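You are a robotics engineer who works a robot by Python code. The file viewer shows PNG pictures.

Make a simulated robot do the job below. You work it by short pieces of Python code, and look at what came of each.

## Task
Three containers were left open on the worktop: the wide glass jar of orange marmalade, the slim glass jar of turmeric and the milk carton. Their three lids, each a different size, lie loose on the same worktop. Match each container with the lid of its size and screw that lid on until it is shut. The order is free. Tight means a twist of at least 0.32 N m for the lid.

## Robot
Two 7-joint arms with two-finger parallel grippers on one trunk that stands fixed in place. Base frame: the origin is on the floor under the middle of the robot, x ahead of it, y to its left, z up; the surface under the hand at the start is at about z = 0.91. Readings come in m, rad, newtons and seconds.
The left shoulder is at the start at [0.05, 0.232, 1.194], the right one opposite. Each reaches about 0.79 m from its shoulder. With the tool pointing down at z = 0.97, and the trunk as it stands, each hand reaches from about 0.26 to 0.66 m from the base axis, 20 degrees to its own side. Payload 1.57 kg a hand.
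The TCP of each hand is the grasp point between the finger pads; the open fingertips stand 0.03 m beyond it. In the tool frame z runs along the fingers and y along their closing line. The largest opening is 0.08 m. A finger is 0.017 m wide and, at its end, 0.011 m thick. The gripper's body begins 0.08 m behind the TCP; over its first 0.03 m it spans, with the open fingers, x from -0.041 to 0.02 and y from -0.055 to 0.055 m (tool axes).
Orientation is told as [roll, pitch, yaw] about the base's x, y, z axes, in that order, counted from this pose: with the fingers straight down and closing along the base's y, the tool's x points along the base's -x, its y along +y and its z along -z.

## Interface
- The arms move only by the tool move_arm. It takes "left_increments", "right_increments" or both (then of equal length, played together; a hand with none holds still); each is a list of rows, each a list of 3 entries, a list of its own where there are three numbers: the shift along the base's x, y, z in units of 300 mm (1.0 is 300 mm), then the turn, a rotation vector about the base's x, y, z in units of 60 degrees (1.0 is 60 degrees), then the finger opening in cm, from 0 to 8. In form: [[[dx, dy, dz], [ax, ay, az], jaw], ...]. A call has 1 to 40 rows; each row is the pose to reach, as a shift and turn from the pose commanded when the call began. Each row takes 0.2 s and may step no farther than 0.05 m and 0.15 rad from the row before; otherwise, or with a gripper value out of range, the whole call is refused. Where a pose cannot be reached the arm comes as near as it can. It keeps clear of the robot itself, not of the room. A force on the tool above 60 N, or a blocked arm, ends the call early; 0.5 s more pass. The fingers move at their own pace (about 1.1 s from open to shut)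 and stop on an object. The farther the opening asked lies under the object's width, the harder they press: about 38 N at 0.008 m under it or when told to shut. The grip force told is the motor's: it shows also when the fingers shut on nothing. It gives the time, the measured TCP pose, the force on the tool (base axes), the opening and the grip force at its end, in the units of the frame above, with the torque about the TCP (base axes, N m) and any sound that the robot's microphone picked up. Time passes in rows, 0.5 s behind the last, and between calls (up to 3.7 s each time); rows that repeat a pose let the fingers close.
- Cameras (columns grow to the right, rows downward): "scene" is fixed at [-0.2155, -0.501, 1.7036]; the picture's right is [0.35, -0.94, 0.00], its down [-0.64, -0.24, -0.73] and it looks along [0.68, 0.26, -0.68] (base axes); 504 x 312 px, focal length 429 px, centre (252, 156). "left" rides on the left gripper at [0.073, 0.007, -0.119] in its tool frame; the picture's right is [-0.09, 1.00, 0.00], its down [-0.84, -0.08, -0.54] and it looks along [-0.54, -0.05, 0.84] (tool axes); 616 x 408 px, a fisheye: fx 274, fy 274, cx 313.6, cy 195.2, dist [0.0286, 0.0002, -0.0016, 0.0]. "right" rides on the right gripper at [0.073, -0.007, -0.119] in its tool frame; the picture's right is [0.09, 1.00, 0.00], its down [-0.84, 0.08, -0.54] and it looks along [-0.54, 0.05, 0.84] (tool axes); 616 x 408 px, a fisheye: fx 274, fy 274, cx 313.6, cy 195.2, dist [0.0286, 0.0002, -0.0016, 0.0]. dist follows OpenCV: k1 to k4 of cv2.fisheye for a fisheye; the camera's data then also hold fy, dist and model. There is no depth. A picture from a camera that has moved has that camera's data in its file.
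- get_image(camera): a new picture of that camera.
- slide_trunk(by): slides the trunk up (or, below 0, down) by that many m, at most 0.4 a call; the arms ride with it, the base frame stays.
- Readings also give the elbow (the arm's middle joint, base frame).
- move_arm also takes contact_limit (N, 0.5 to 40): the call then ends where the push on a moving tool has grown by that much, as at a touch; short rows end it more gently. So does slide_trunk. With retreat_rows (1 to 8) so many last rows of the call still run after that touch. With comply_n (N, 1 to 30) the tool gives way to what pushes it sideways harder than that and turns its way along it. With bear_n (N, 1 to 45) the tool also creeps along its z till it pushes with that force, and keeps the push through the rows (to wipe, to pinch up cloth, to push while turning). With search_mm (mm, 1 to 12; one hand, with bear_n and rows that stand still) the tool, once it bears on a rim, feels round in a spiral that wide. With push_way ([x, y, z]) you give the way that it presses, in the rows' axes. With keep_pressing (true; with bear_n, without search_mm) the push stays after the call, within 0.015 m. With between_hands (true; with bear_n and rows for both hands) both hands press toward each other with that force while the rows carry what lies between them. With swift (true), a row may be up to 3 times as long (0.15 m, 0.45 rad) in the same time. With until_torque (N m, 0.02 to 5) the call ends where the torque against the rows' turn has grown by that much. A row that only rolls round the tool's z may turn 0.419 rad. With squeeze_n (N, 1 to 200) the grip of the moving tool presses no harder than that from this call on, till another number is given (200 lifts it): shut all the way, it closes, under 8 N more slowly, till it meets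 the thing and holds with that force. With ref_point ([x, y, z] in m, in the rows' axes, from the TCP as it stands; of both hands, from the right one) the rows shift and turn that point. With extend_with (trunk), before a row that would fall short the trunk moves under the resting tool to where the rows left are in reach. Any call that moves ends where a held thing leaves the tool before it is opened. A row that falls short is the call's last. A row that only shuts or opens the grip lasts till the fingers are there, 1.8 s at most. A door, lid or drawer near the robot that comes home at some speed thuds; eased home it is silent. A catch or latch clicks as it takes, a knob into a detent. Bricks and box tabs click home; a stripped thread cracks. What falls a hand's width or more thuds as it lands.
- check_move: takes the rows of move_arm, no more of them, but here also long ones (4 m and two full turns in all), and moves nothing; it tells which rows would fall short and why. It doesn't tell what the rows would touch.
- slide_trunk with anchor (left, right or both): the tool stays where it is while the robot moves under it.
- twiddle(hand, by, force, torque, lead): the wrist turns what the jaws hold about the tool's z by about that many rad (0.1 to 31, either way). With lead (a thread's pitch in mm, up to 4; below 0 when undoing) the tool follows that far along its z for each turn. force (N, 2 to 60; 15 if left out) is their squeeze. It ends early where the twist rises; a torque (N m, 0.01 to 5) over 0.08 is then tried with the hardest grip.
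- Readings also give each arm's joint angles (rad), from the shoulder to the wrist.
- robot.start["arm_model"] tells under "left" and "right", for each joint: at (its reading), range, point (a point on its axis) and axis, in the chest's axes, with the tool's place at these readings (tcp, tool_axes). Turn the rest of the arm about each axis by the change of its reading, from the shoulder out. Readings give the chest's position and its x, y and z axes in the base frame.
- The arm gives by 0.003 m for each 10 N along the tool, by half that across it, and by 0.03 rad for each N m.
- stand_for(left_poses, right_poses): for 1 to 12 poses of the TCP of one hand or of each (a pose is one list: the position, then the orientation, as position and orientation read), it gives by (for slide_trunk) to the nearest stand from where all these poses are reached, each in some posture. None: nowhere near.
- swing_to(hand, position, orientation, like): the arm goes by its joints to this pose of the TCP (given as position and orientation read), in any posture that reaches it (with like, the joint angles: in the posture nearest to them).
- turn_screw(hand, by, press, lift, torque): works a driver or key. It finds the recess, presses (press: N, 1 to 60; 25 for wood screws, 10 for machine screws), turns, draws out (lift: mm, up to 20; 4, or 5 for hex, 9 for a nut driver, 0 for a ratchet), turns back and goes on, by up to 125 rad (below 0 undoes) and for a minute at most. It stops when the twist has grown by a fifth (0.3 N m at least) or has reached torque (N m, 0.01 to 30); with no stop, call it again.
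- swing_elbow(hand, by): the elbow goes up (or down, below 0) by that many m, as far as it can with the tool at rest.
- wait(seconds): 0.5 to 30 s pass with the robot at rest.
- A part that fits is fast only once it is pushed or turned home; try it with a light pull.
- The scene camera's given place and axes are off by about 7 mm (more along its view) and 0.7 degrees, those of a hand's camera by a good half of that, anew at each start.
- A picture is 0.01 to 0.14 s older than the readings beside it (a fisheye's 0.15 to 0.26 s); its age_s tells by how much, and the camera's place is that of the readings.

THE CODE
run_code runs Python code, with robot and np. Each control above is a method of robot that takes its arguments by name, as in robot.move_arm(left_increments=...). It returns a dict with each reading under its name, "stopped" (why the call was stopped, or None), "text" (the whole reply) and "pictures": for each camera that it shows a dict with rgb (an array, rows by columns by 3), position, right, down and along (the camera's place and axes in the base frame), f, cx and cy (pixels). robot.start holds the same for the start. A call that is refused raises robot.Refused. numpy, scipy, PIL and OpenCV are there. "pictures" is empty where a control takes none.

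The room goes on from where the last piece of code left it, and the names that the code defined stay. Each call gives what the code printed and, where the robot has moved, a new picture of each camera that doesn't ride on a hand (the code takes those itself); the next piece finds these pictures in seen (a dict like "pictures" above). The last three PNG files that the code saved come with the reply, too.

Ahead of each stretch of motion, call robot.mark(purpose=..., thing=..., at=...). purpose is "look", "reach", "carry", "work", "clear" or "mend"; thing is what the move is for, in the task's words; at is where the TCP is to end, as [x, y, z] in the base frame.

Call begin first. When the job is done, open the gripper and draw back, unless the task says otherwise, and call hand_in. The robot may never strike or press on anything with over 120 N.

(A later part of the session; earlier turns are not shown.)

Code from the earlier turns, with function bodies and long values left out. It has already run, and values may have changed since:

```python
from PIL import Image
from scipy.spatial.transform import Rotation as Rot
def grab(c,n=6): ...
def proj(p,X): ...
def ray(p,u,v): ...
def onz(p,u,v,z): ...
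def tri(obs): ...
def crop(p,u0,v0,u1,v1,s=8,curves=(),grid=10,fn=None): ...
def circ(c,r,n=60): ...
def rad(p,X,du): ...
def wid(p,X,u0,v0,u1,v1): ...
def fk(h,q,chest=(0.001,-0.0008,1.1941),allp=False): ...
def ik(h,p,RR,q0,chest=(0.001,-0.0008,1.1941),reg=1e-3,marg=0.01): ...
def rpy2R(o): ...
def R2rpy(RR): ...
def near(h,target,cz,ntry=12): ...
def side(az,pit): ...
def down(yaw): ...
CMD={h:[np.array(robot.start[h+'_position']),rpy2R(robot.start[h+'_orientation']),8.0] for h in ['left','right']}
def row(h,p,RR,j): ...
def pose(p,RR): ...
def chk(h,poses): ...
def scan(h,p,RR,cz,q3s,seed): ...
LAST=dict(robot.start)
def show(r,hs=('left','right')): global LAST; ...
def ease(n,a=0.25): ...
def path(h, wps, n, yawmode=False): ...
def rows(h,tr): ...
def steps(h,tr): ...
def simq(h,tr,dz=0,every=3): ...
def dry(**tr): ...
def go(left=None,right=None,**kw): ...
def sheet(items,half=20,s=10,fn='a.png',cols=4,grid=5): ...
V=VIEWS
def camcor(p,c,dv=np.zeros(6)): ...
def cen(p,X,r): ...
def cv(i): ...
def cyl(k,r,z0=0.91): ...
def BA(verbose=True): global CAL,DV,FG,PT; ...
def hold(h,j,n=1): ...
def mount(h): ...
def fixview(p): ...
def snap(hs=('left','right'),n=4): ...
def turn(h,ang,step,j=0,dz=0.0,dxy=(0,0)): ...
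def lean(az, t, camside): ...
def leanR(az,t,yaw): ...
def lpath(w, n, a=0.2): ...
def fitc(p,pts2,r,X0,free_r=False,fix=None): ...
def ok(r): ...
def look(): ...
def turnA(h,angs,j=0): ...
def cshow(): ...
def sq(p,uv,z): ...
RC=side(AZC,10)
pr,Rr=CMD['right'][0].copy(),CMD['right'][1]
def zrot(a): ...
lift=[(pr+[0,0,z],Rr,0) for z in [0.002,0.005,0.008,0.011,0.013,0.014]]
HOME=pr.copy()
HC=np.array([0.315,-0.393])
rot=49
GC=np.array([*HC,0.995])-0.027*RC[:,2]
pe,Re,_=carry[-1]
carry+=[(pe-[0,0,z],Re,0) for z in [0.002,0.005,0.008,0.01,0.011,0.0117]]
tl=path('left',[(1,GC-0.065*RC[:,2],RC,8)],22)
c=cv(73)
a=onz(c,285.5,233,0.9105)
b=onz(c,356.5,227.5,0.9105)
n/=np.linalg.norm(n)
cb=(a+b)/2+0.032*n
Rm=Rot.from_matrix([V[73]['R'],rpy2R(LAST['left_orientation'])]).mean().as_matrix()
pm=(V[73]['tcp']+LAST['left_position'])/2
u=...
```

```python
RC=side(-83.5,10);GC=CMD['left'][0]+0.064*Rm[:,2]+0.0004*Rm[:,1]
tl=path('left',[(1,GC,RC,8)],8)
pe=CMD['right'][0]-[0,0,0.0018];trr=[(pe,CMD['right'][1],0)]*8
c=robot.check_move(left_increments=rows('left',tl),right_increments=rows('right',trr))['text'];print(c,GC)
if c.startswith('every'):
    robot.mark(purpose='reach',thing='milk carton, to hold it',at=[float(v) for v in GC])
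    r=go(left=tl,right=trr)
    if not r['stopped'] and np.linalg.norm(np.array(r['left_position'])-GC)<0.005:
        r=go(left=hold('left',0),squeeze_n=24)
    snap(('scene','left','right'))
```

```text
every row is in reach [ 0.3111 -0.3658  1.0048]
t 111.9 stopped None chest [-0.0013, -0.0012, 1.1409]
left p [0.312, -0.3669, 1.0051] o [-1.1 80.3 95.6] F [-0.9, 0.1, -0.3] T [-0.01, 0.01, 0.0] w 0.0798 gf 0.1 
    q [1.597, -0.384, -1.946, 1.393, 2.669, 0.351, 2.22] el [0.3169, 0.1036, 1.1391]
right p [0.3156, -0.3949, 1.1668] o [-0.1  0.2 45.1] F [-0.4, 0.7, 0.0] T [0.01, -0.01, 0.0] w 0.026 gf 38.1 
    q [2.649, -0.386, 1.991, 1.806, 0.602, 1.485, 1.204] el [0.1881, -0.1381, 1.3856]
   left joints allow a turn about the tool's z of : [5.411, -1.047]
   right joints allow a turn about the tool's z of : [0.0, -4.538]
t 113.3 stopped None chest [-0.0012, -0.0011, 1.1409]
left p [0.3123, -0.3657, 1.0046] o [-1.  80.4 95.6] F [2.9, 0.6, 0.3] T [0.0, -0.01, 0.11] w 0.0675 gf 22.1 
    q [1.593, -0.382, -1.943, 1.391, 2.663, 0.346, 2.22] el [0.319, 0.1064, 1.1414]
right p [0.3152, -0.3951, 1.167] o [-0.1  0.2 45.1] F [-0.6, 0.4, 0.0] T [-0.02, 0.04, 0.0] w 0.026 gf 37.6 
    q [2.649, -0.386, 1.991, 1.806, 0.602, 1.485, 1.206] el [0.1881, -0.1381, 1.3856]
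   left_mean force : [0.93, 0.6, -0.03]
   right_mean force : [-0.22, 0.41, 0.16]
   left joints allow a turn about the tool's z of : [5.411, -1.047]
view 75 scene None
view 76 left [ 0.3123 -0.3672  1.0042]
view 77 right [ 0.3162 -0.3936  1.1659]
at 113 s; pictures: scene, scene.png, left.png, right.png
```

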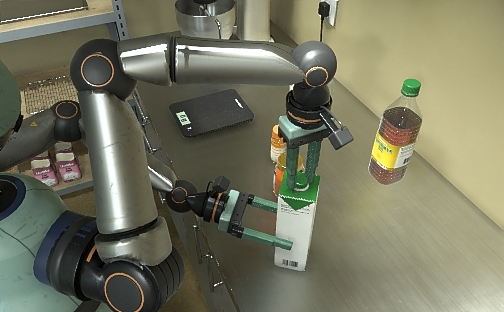

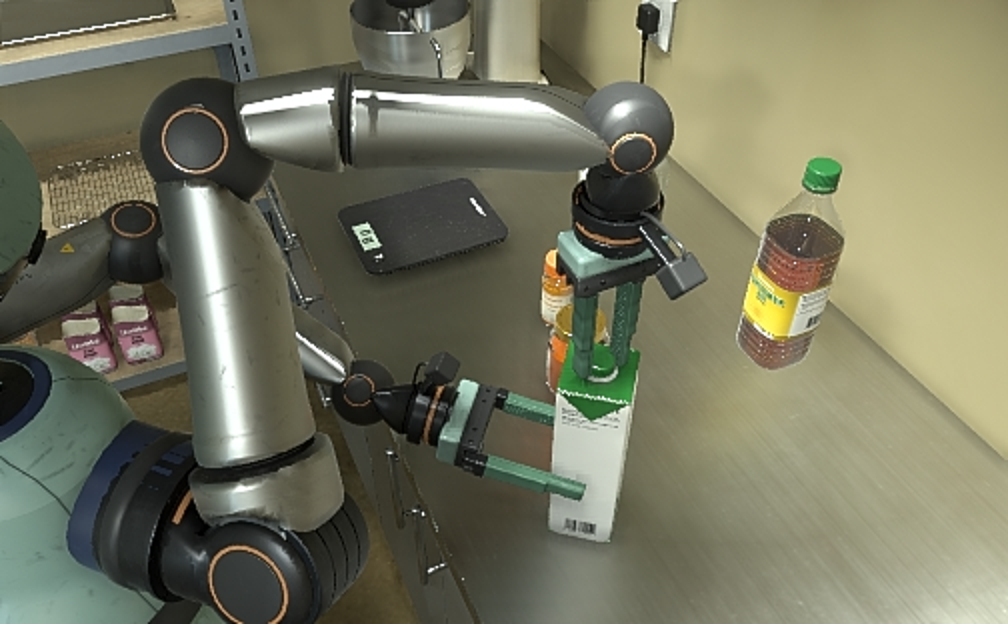

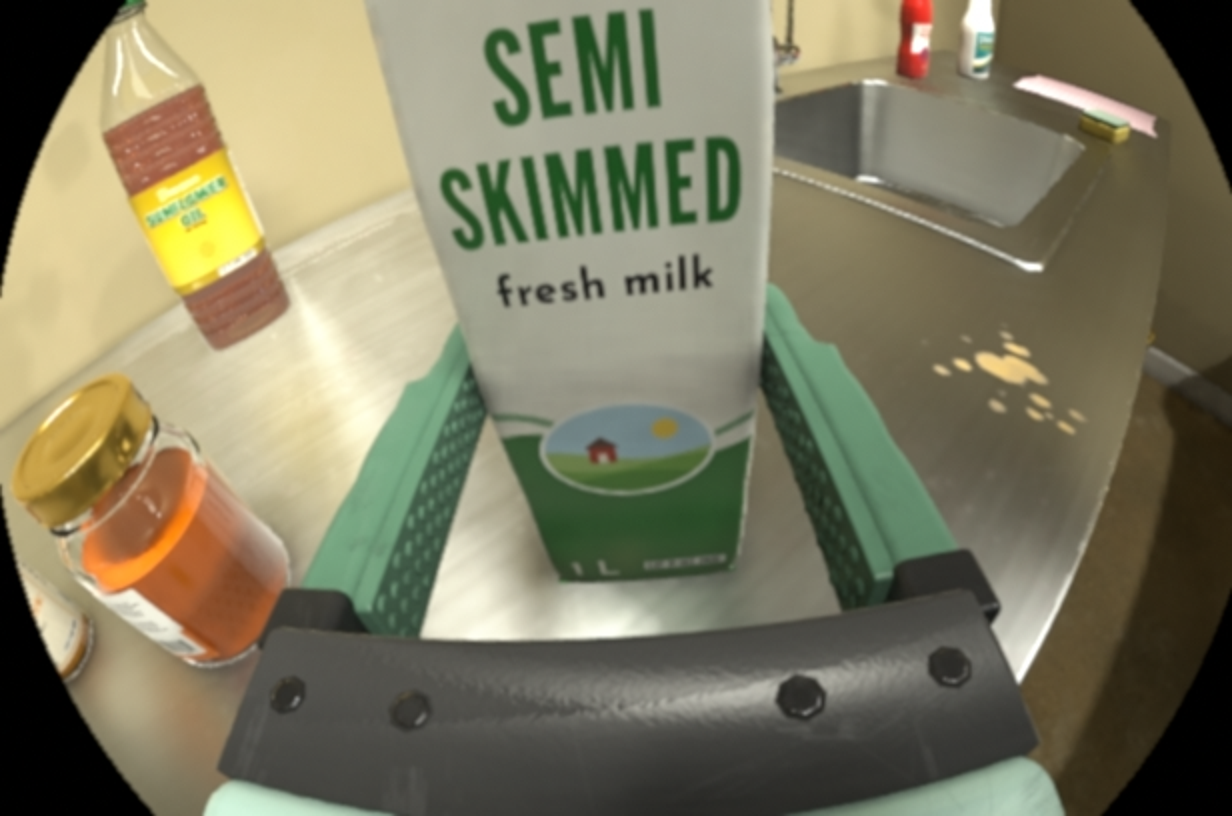

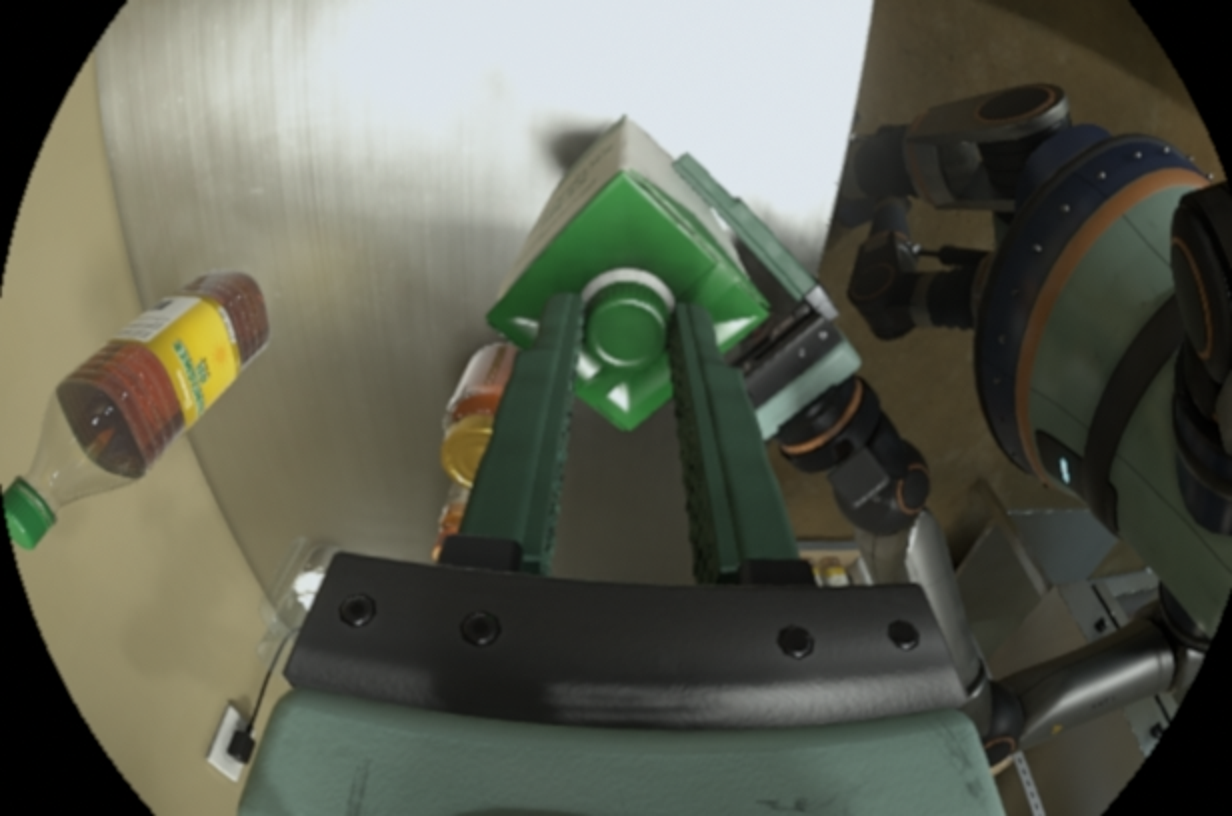

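```python
trr=turn('right',0.18,0.036,dz=-0.0001)
c=robot.check_move(right_increments=rows('right',trr))['text'];print(c)
def tshow():
    snap(('right',));a=crop(cv(77),230,50,400,225,4);b=crop(cv(-1),230,50,400,225,4);sh=Image.new('RGB',(1360,700));sh.paste(a,(0,0));sh.paste(b,(680,0));sh.save('right.png')
if c.startswith('every'):
    robot.mark(purpose='work',thing='green lid on the milk carton',at=[0.3155,-0.3945,1.1665])
    r=go(right=trr+trr[-1:]);tshow()
```

```text
every row is in reach
t 114.8 stopped None chest [-0.0011, -0.0016, 1.1409]
left p [0.3123, -0.3657, 1.0047] o [-0.9 80.2 95.2] F [1.9, 0.1, 0.0] T [-0.21, -0.07, -0.21] w 0.0675 gf 22.5 
    q [1.59, -0.377, -1.937, 1.389, 2.655, 0.333, 2.22] el [0.3183, 0.11, 1.1418]
right p [0.315, -0.3951, 1.1669] o [-0.1  0.2 35.4] F [-0.8, -2.0, -2.7] T [-0.01, 0.0, 0.24] w 0.026 gf 38.2 
    q [2.66, -0.384, 2.002, 1.808, 0.593, 1.482, 1.381] el [0.1883, -0.1413, 1.386]
   right joints allow a turn about the tool's z of : [0.0, -4.712]
view 78 right [ 0.3171 -0.3945  1.1663]
at 115 s; pictures: scene, right.png
```

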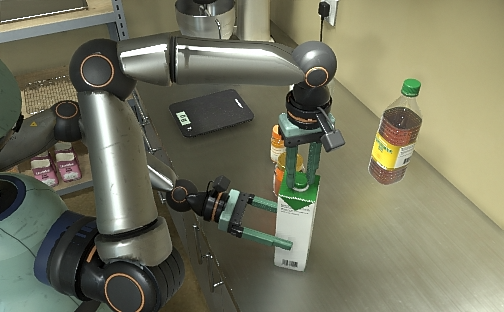

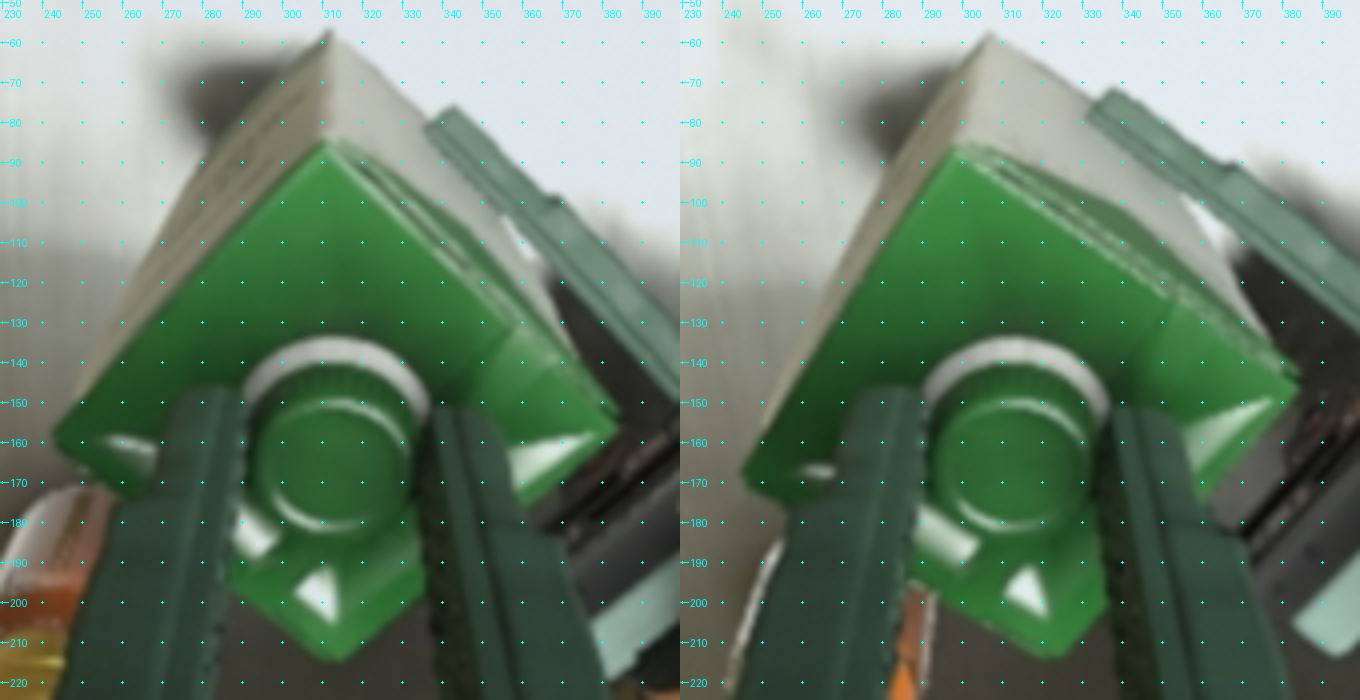

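```python
trr=turn('right',0.17,0.043,dz=-0.0005)
r=go(right=trr+trr[-1:]);tshow()
```

```text
t 116.1 stopped None chest [-0.0012, -0.0014, 1.1409]
left p [0.3122, -0.3654, 1.0048] o [-0.5 80.1 94.8] F [3.0, -0.1, 0.4] T [-0.1, 0.02, -0.65] w 0.0675 gf 22.1 
    q [1.583, -0.372, -1.93, 1.384, 2.641, 0.311, 2.222] el [0.3158, 0.1079, 1.1378]
right p [0.314, -0.3935, 1.1678] o [-0.2  0.  26.5] F [-1.5, -1.2, 0.1] T [0.07, -0.01, 0.72] w 0.026 gf 38.0 
    q [2.681, -0.377, 2.026, 1.812, 0.576, 1.468, 1.552] el [0.1826, -0.1391, 1.3884]
   right joints allow a turn about the tool's z of : [0.0, -4.887]
view 79 right [ 0.3163 -0.3941  1.1652]
at 116 s; pictures: scene, right.png
```

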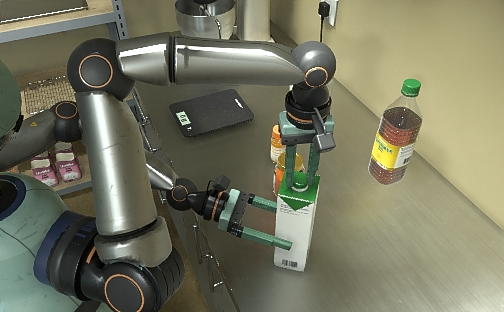

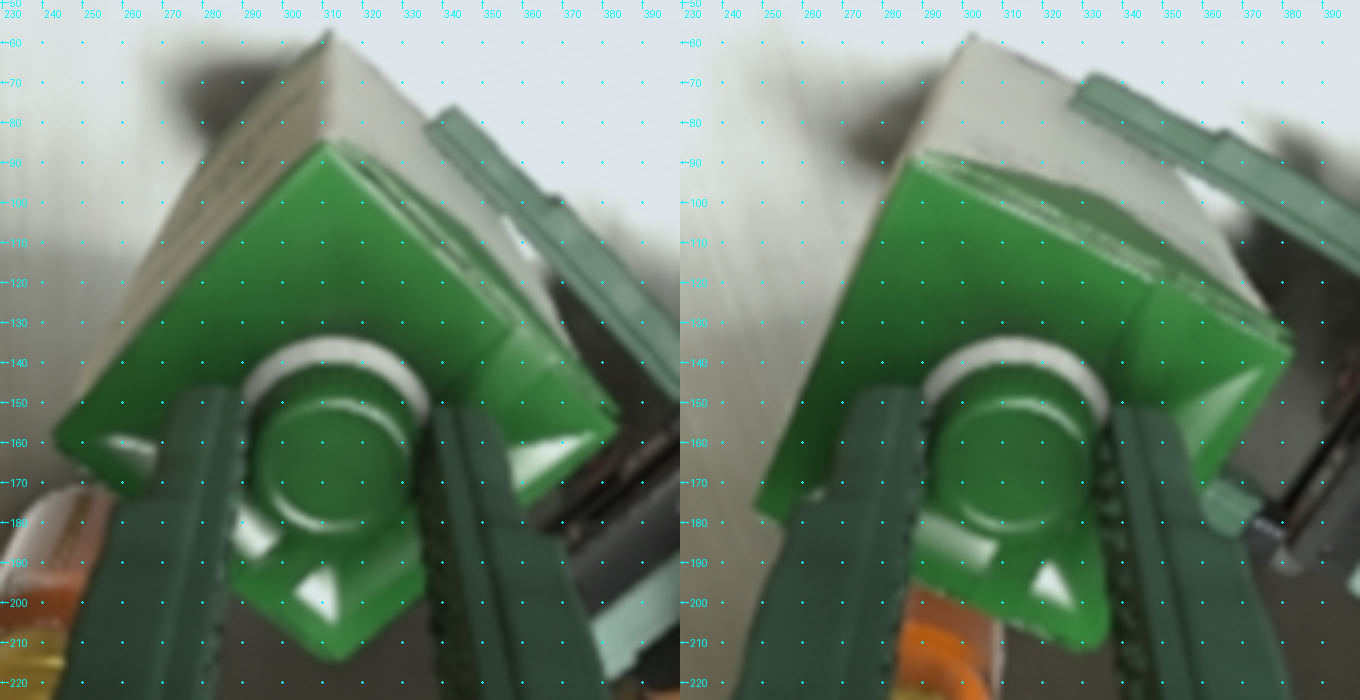

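```python
print([l for l in r['text'].splitlines() if 'sound' in l or 'crack' in l or 'heard' in l])
pl,Rl=CMD['left'][0].copy(),CMD['left'][1]
robot.mark(purpose='clear',thing='milk carton (left hand)',at=[float(v) for v in pl-0.13*RC[:,2]])
r=go(left=hold('left',8),squeeze_n=200)
p1,R1=CMD['right'][0].copy(),CMD['right'][1]
zt=HOME[2]+0.014
trr=[(np.r_[p1[:2],p1[2]+(zt-p1[2])*f],R1,0) for f in [0.15,0.4,0.7,0.9]]
trr+=[(np.r_[p1[:2]+(HOME[:2]-p1[:2])*s,zt],zrot(-39*s)@R1,0) for s in ease(15,0.35)]
pe,Re,_=trr[-1]
trr+=[(pe-[0,0,z],Re,0) for z in [0.002,0.005,0.008,0.0105,0.012,0.0135]]
tl=path('left',[(1,pl-0.13*RC[:,2],Rl,8)],12);tl+=[tl[-1]]*(len(trr)-12)
c=robot.check_move(left_increments=rows('left',tl),right_increments=rows('right',trr))['text'];print(c,steps('right',trr),steps('left',tl))
if c.startswith('every') and r['left_grip_width']>0.077 and r['right_gripper_force']>30:
    robot.mark(purpose='carry',thing='milk carton back to its place',at=[float(v) for v in HOME])
    r=go(left=tl,right=trr);snap(('scene','left','right'))
```

```text
[]
t 116.7 stopped None chest [-0.0014, -0.0012, 1.1409]
left p [0.3112, -0.3663, 1.0036] o [-0.3 80.1 95.8] F [-0.8, 0.7, -0.6] T [0.01, -0.01, 0.01] w 0.0801 gf 0.1 
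    q [1.597, -0.382, -1.941, 1.389, 2.665, 0.335, 2.22] el [0.3162, 0.1015, 1.1419]
right p [0.3137, -0.3932, 1.1678] o [ 0.   0.1 25.2] F [-0.5, 0.0, -0.1] T [0.08, 0.02, 0.05] w 0.026 gf 37.3 
    q [2.676, -0.377, 2.021, 1.812, 0.581, 1.471, 1.571] el [0.1834, -0.1406, 1.3876]
   left_mean force : [0.97, 0.21, -0.27]
   right_mean force : [-0.99, -0.57, -0.15]
   left joints allow a turn about the tool's z of : [5.411, -1.047]
every row is in reach (np.float64(0.009622661899421816), 0.0607309140875019) (np.float64(0.013179634056109814), 1.682019178797018e-16)
t 122.1 stopped None chest [-0.0012, -0.0015, 1.141]
left p [0.2963, -0.2382, 1.0286] o [-0.6 80.  95.7] F [-0.5, 0.9, 0.0] T [0.0, 0.02, 0.02] w 0.0801 gf 0.0 
    q [1.74, 0.017, -1.976, 1.967, 2.688, 0.504, 2.168] el [0.3429, 0.2192, 1.1855]
right p [0.2926, -0.5, 1.1668] o [ -0.1   0.1 -13.7] F [-1.2, -1.4, -3.1] T [-0.02, -0.01, -0.02] w 0.026 gf 38.4 
    q [2.527, -0.101, 1.778, 1.607, 0.62, 1.501, 2.016] el [0.2235, -0.2207, 1.3809]
   left joints allow a turn about the tool's z of : [1.745, -1.047]
   right joints allow a turn about the tool's z of : [1.396, -5.411]
view 80 scene None
view 81 left [ 0.2961 -0.2364  1.0278]
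view 82 right [ 0.294  -0.4974  1.1658]
at 122 s; pictures: scene, scene.png, left.png, right.png
```

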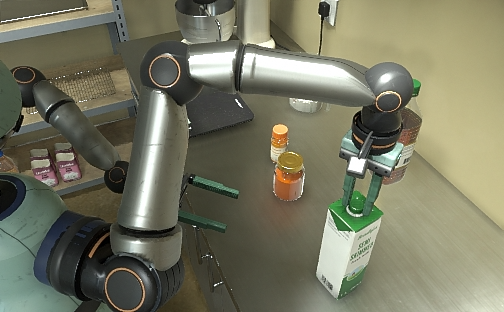

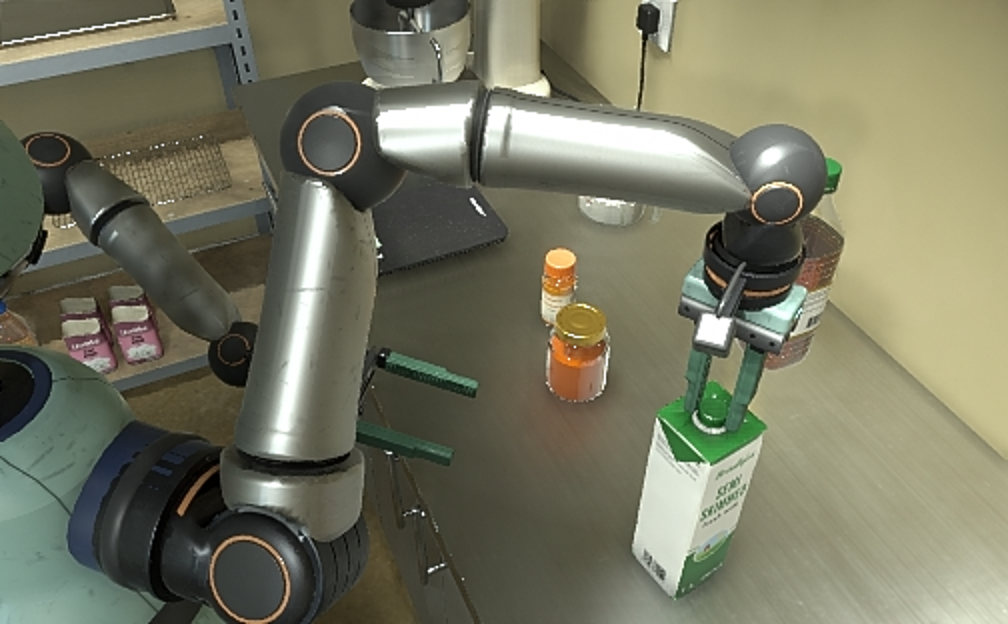

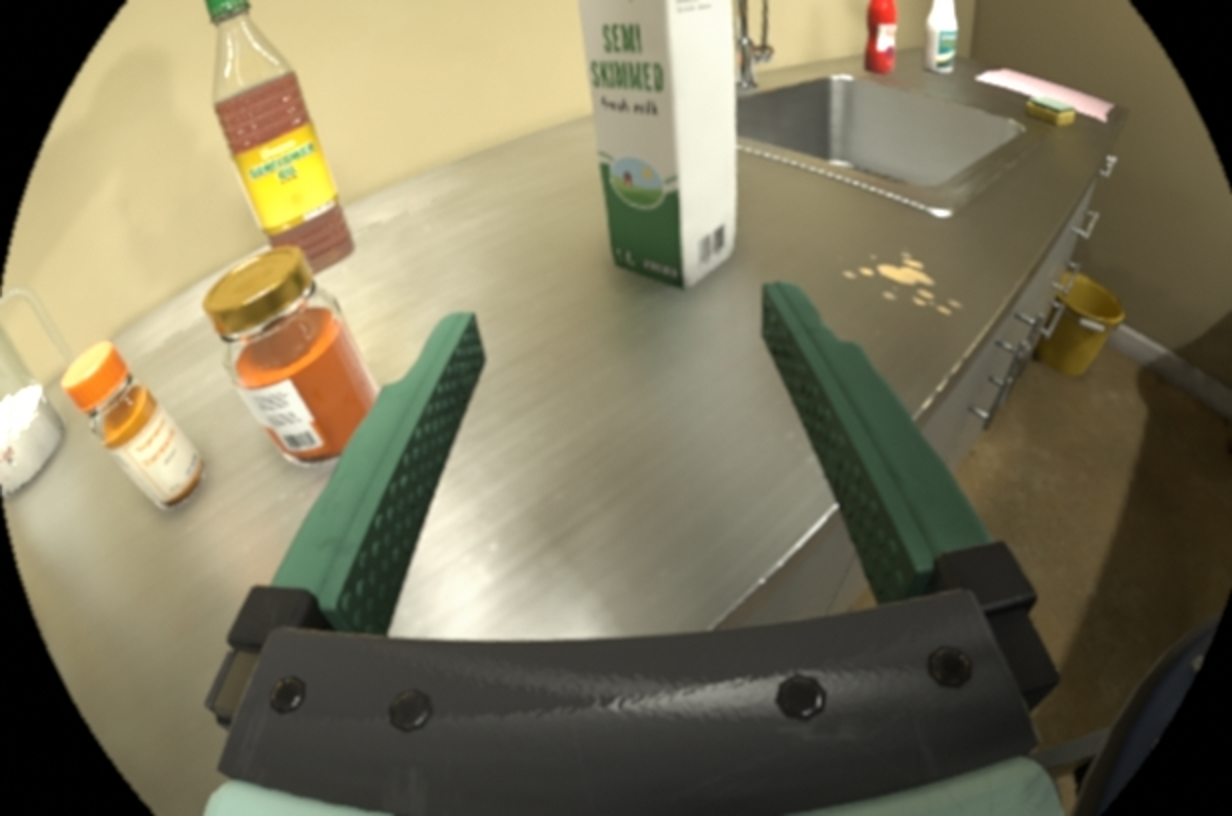

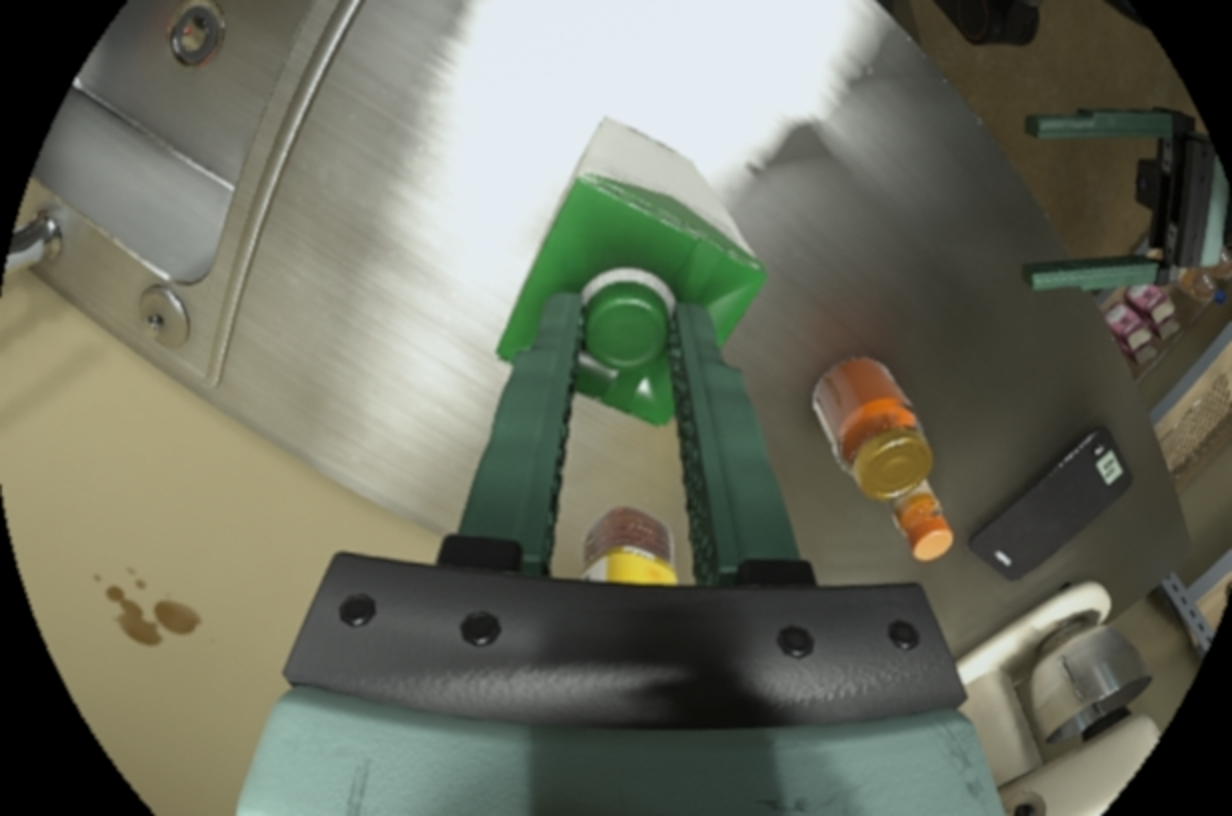

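```python
p1,R1=CMD['right'][0].copy(),CMD['right'][1]
CMD['right'][2]=5
trr=hold('right',5)+path('right',[(0.4,p1+[0.003,0.003,0.04],R1,7),(1,p1+[0.03,0.025,0.10],R1,8)],8)
c=robot.check_move(right_increments=rows('right',trr))['text'];print(c)
if c.startswith('every'):
    robot.mark(purpose='clear',thing='milk carton',at=[float(v) for v in trr[-1][0]])
    r=go(right=trr);snap(('scene','left','right'))
    a=crop(cv(0),150,40,450,305,3,grid=0);b=crop(cv(-3),150,40,450,305,3,grid=0);sh=Image.new('RGB',(1800,795));sh.paste(a,(0,0));sh.paste(b,(900,0));sh.save('scene.png')
    for k,uv,z in [('turm',(280,129.5),1.013),('marm',(290,160.5),1.015),('spout',(357.3,203.8),1.147)]:
        X=onz(cv(-3),*uv,z);print(k,X,np.linalg.norm(X[:2]-PT[k][:2]))
```

```text
every row is in reach
t 124.9 stopped None chest [0.0008, -0.0001, 1.1411]
left p [0.2961, -0.238, 1.0287] o [-0.4 80.  95.9] F [-0.4, 0.5, -0.2] T [0.0, -0.03, 0.0] w 0.0801 gf 0.1 
    q [1.738, 0.016, -1.976, 1.967, 2.688, 0.504, 2.168] el [0.3429, 0.2192, 1.1855]
right p [0.323, -0.4743, 1.2632] o [ -0.2   0.2 -13.9] F [0.2, 0.1, 0.0] T [0.0, 0.03, -0.03] w 0.0793 gf 0.1 
    q [2.562, -0.093, 1.74, 1.251, 0.602, 1.82, 2.182] el [0.2125, -0.226, 1.3852]
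   right joints allow a turn about the tool's z of : [1.047, -5.585]
view 83 scene None
view 84 left [ 0.296  -0.2363  1.0278]
view 85 right [ 0.3222 -0.4728  1.2631]
turm [ 0.5924 -0.2764  1.013 ] 0.03702594321516403
marm [ 0.4912 -0.3322  1.015 ] 0.027218829595054936
spout [ 0.2935 -0.4997  1.147 ] 0.0008442106621152495
at 125 s; pictures: scene, left.png, right.png, scene.png
```

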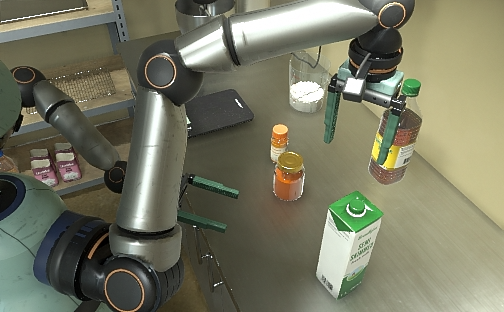

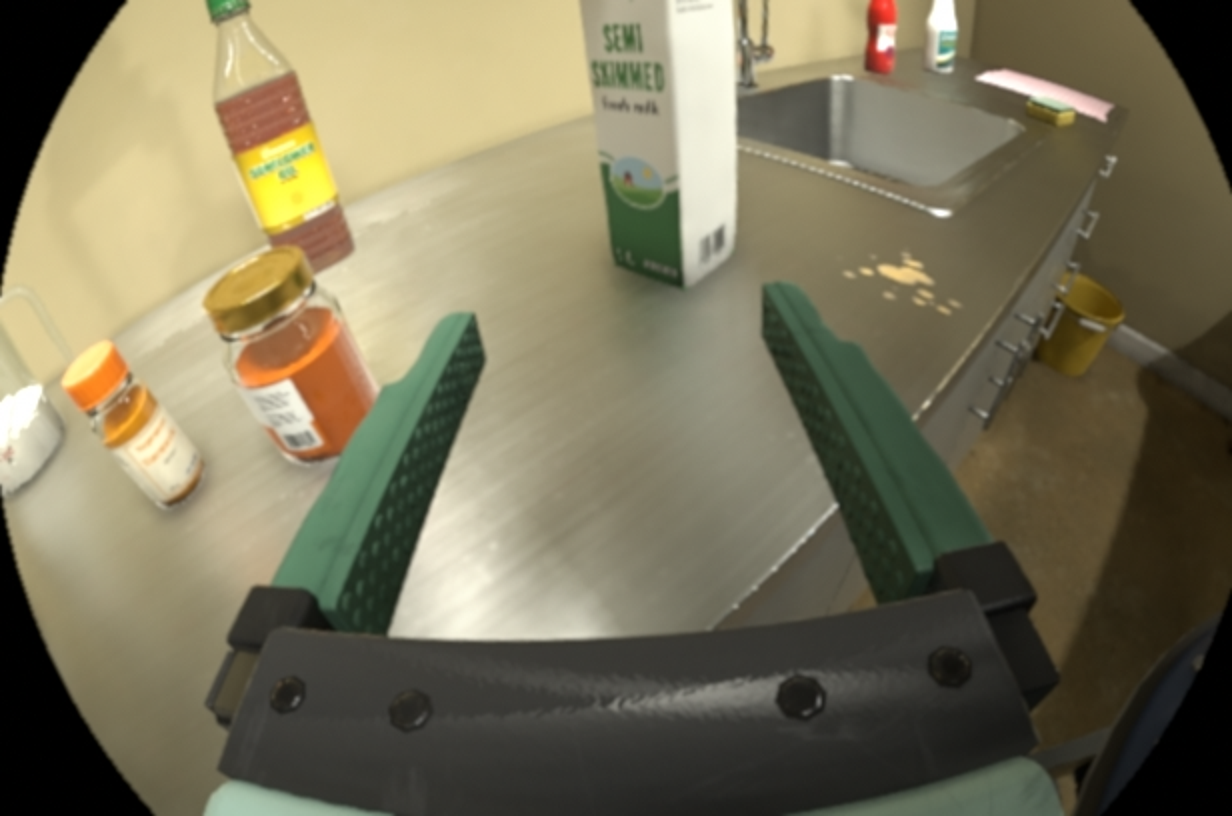

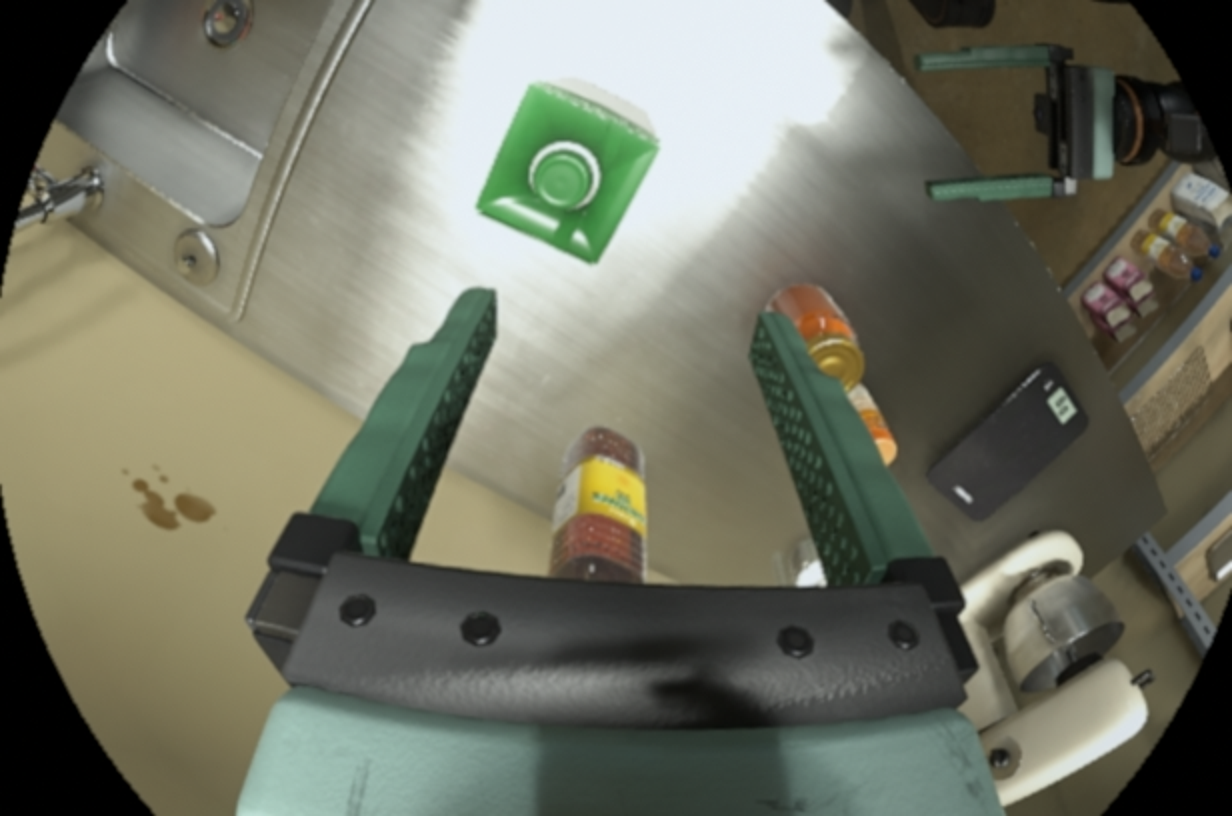

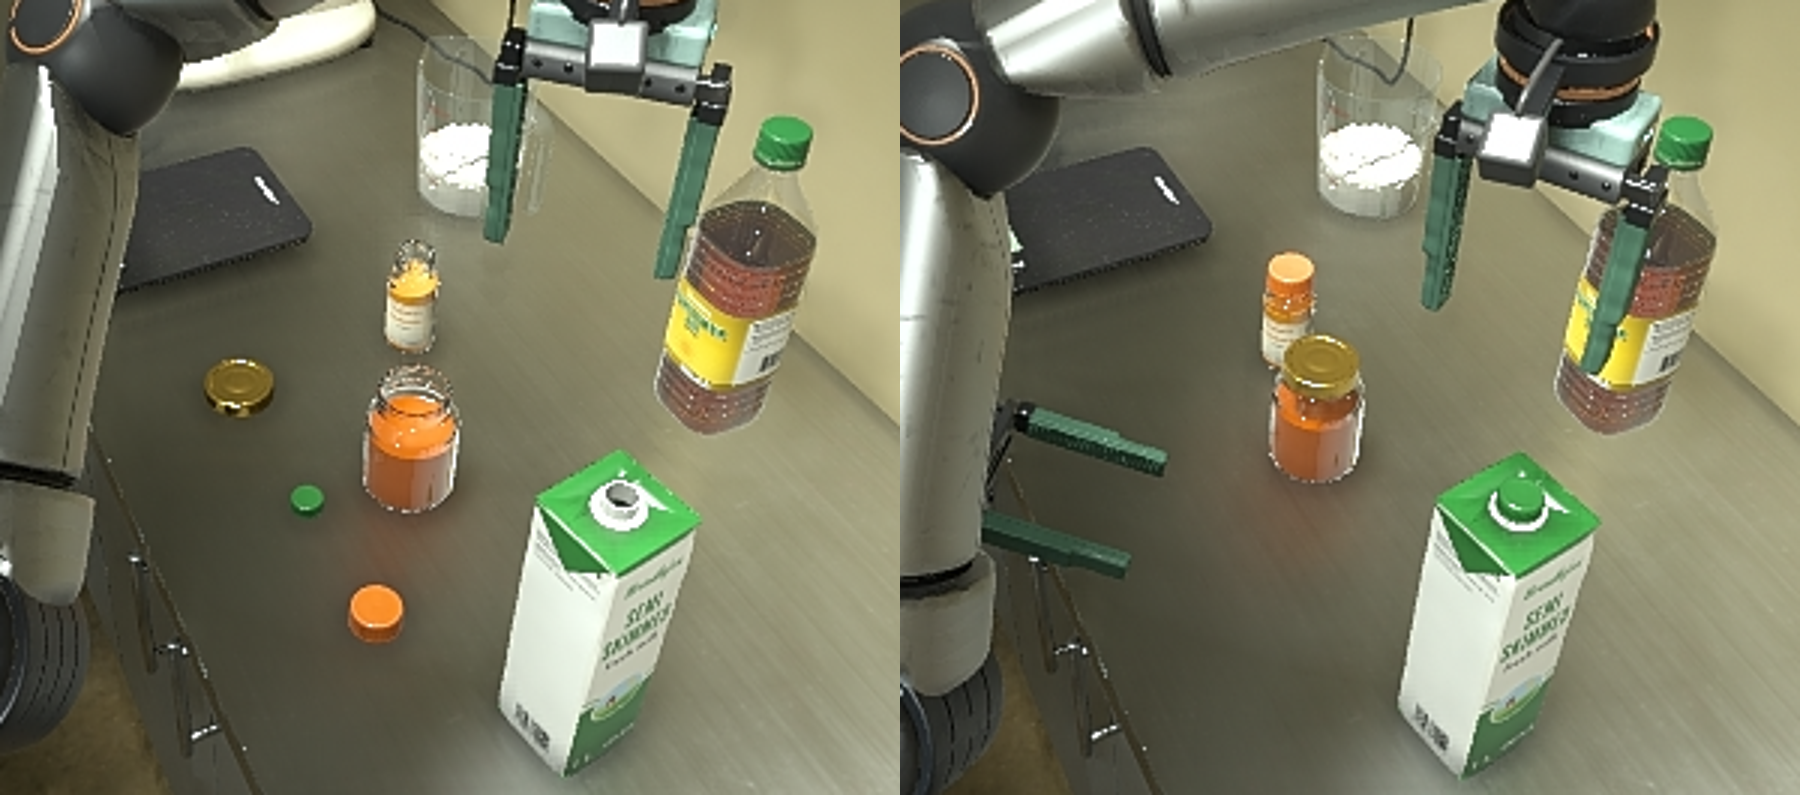

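Request:
hand_in()

```text
Handed in.
```

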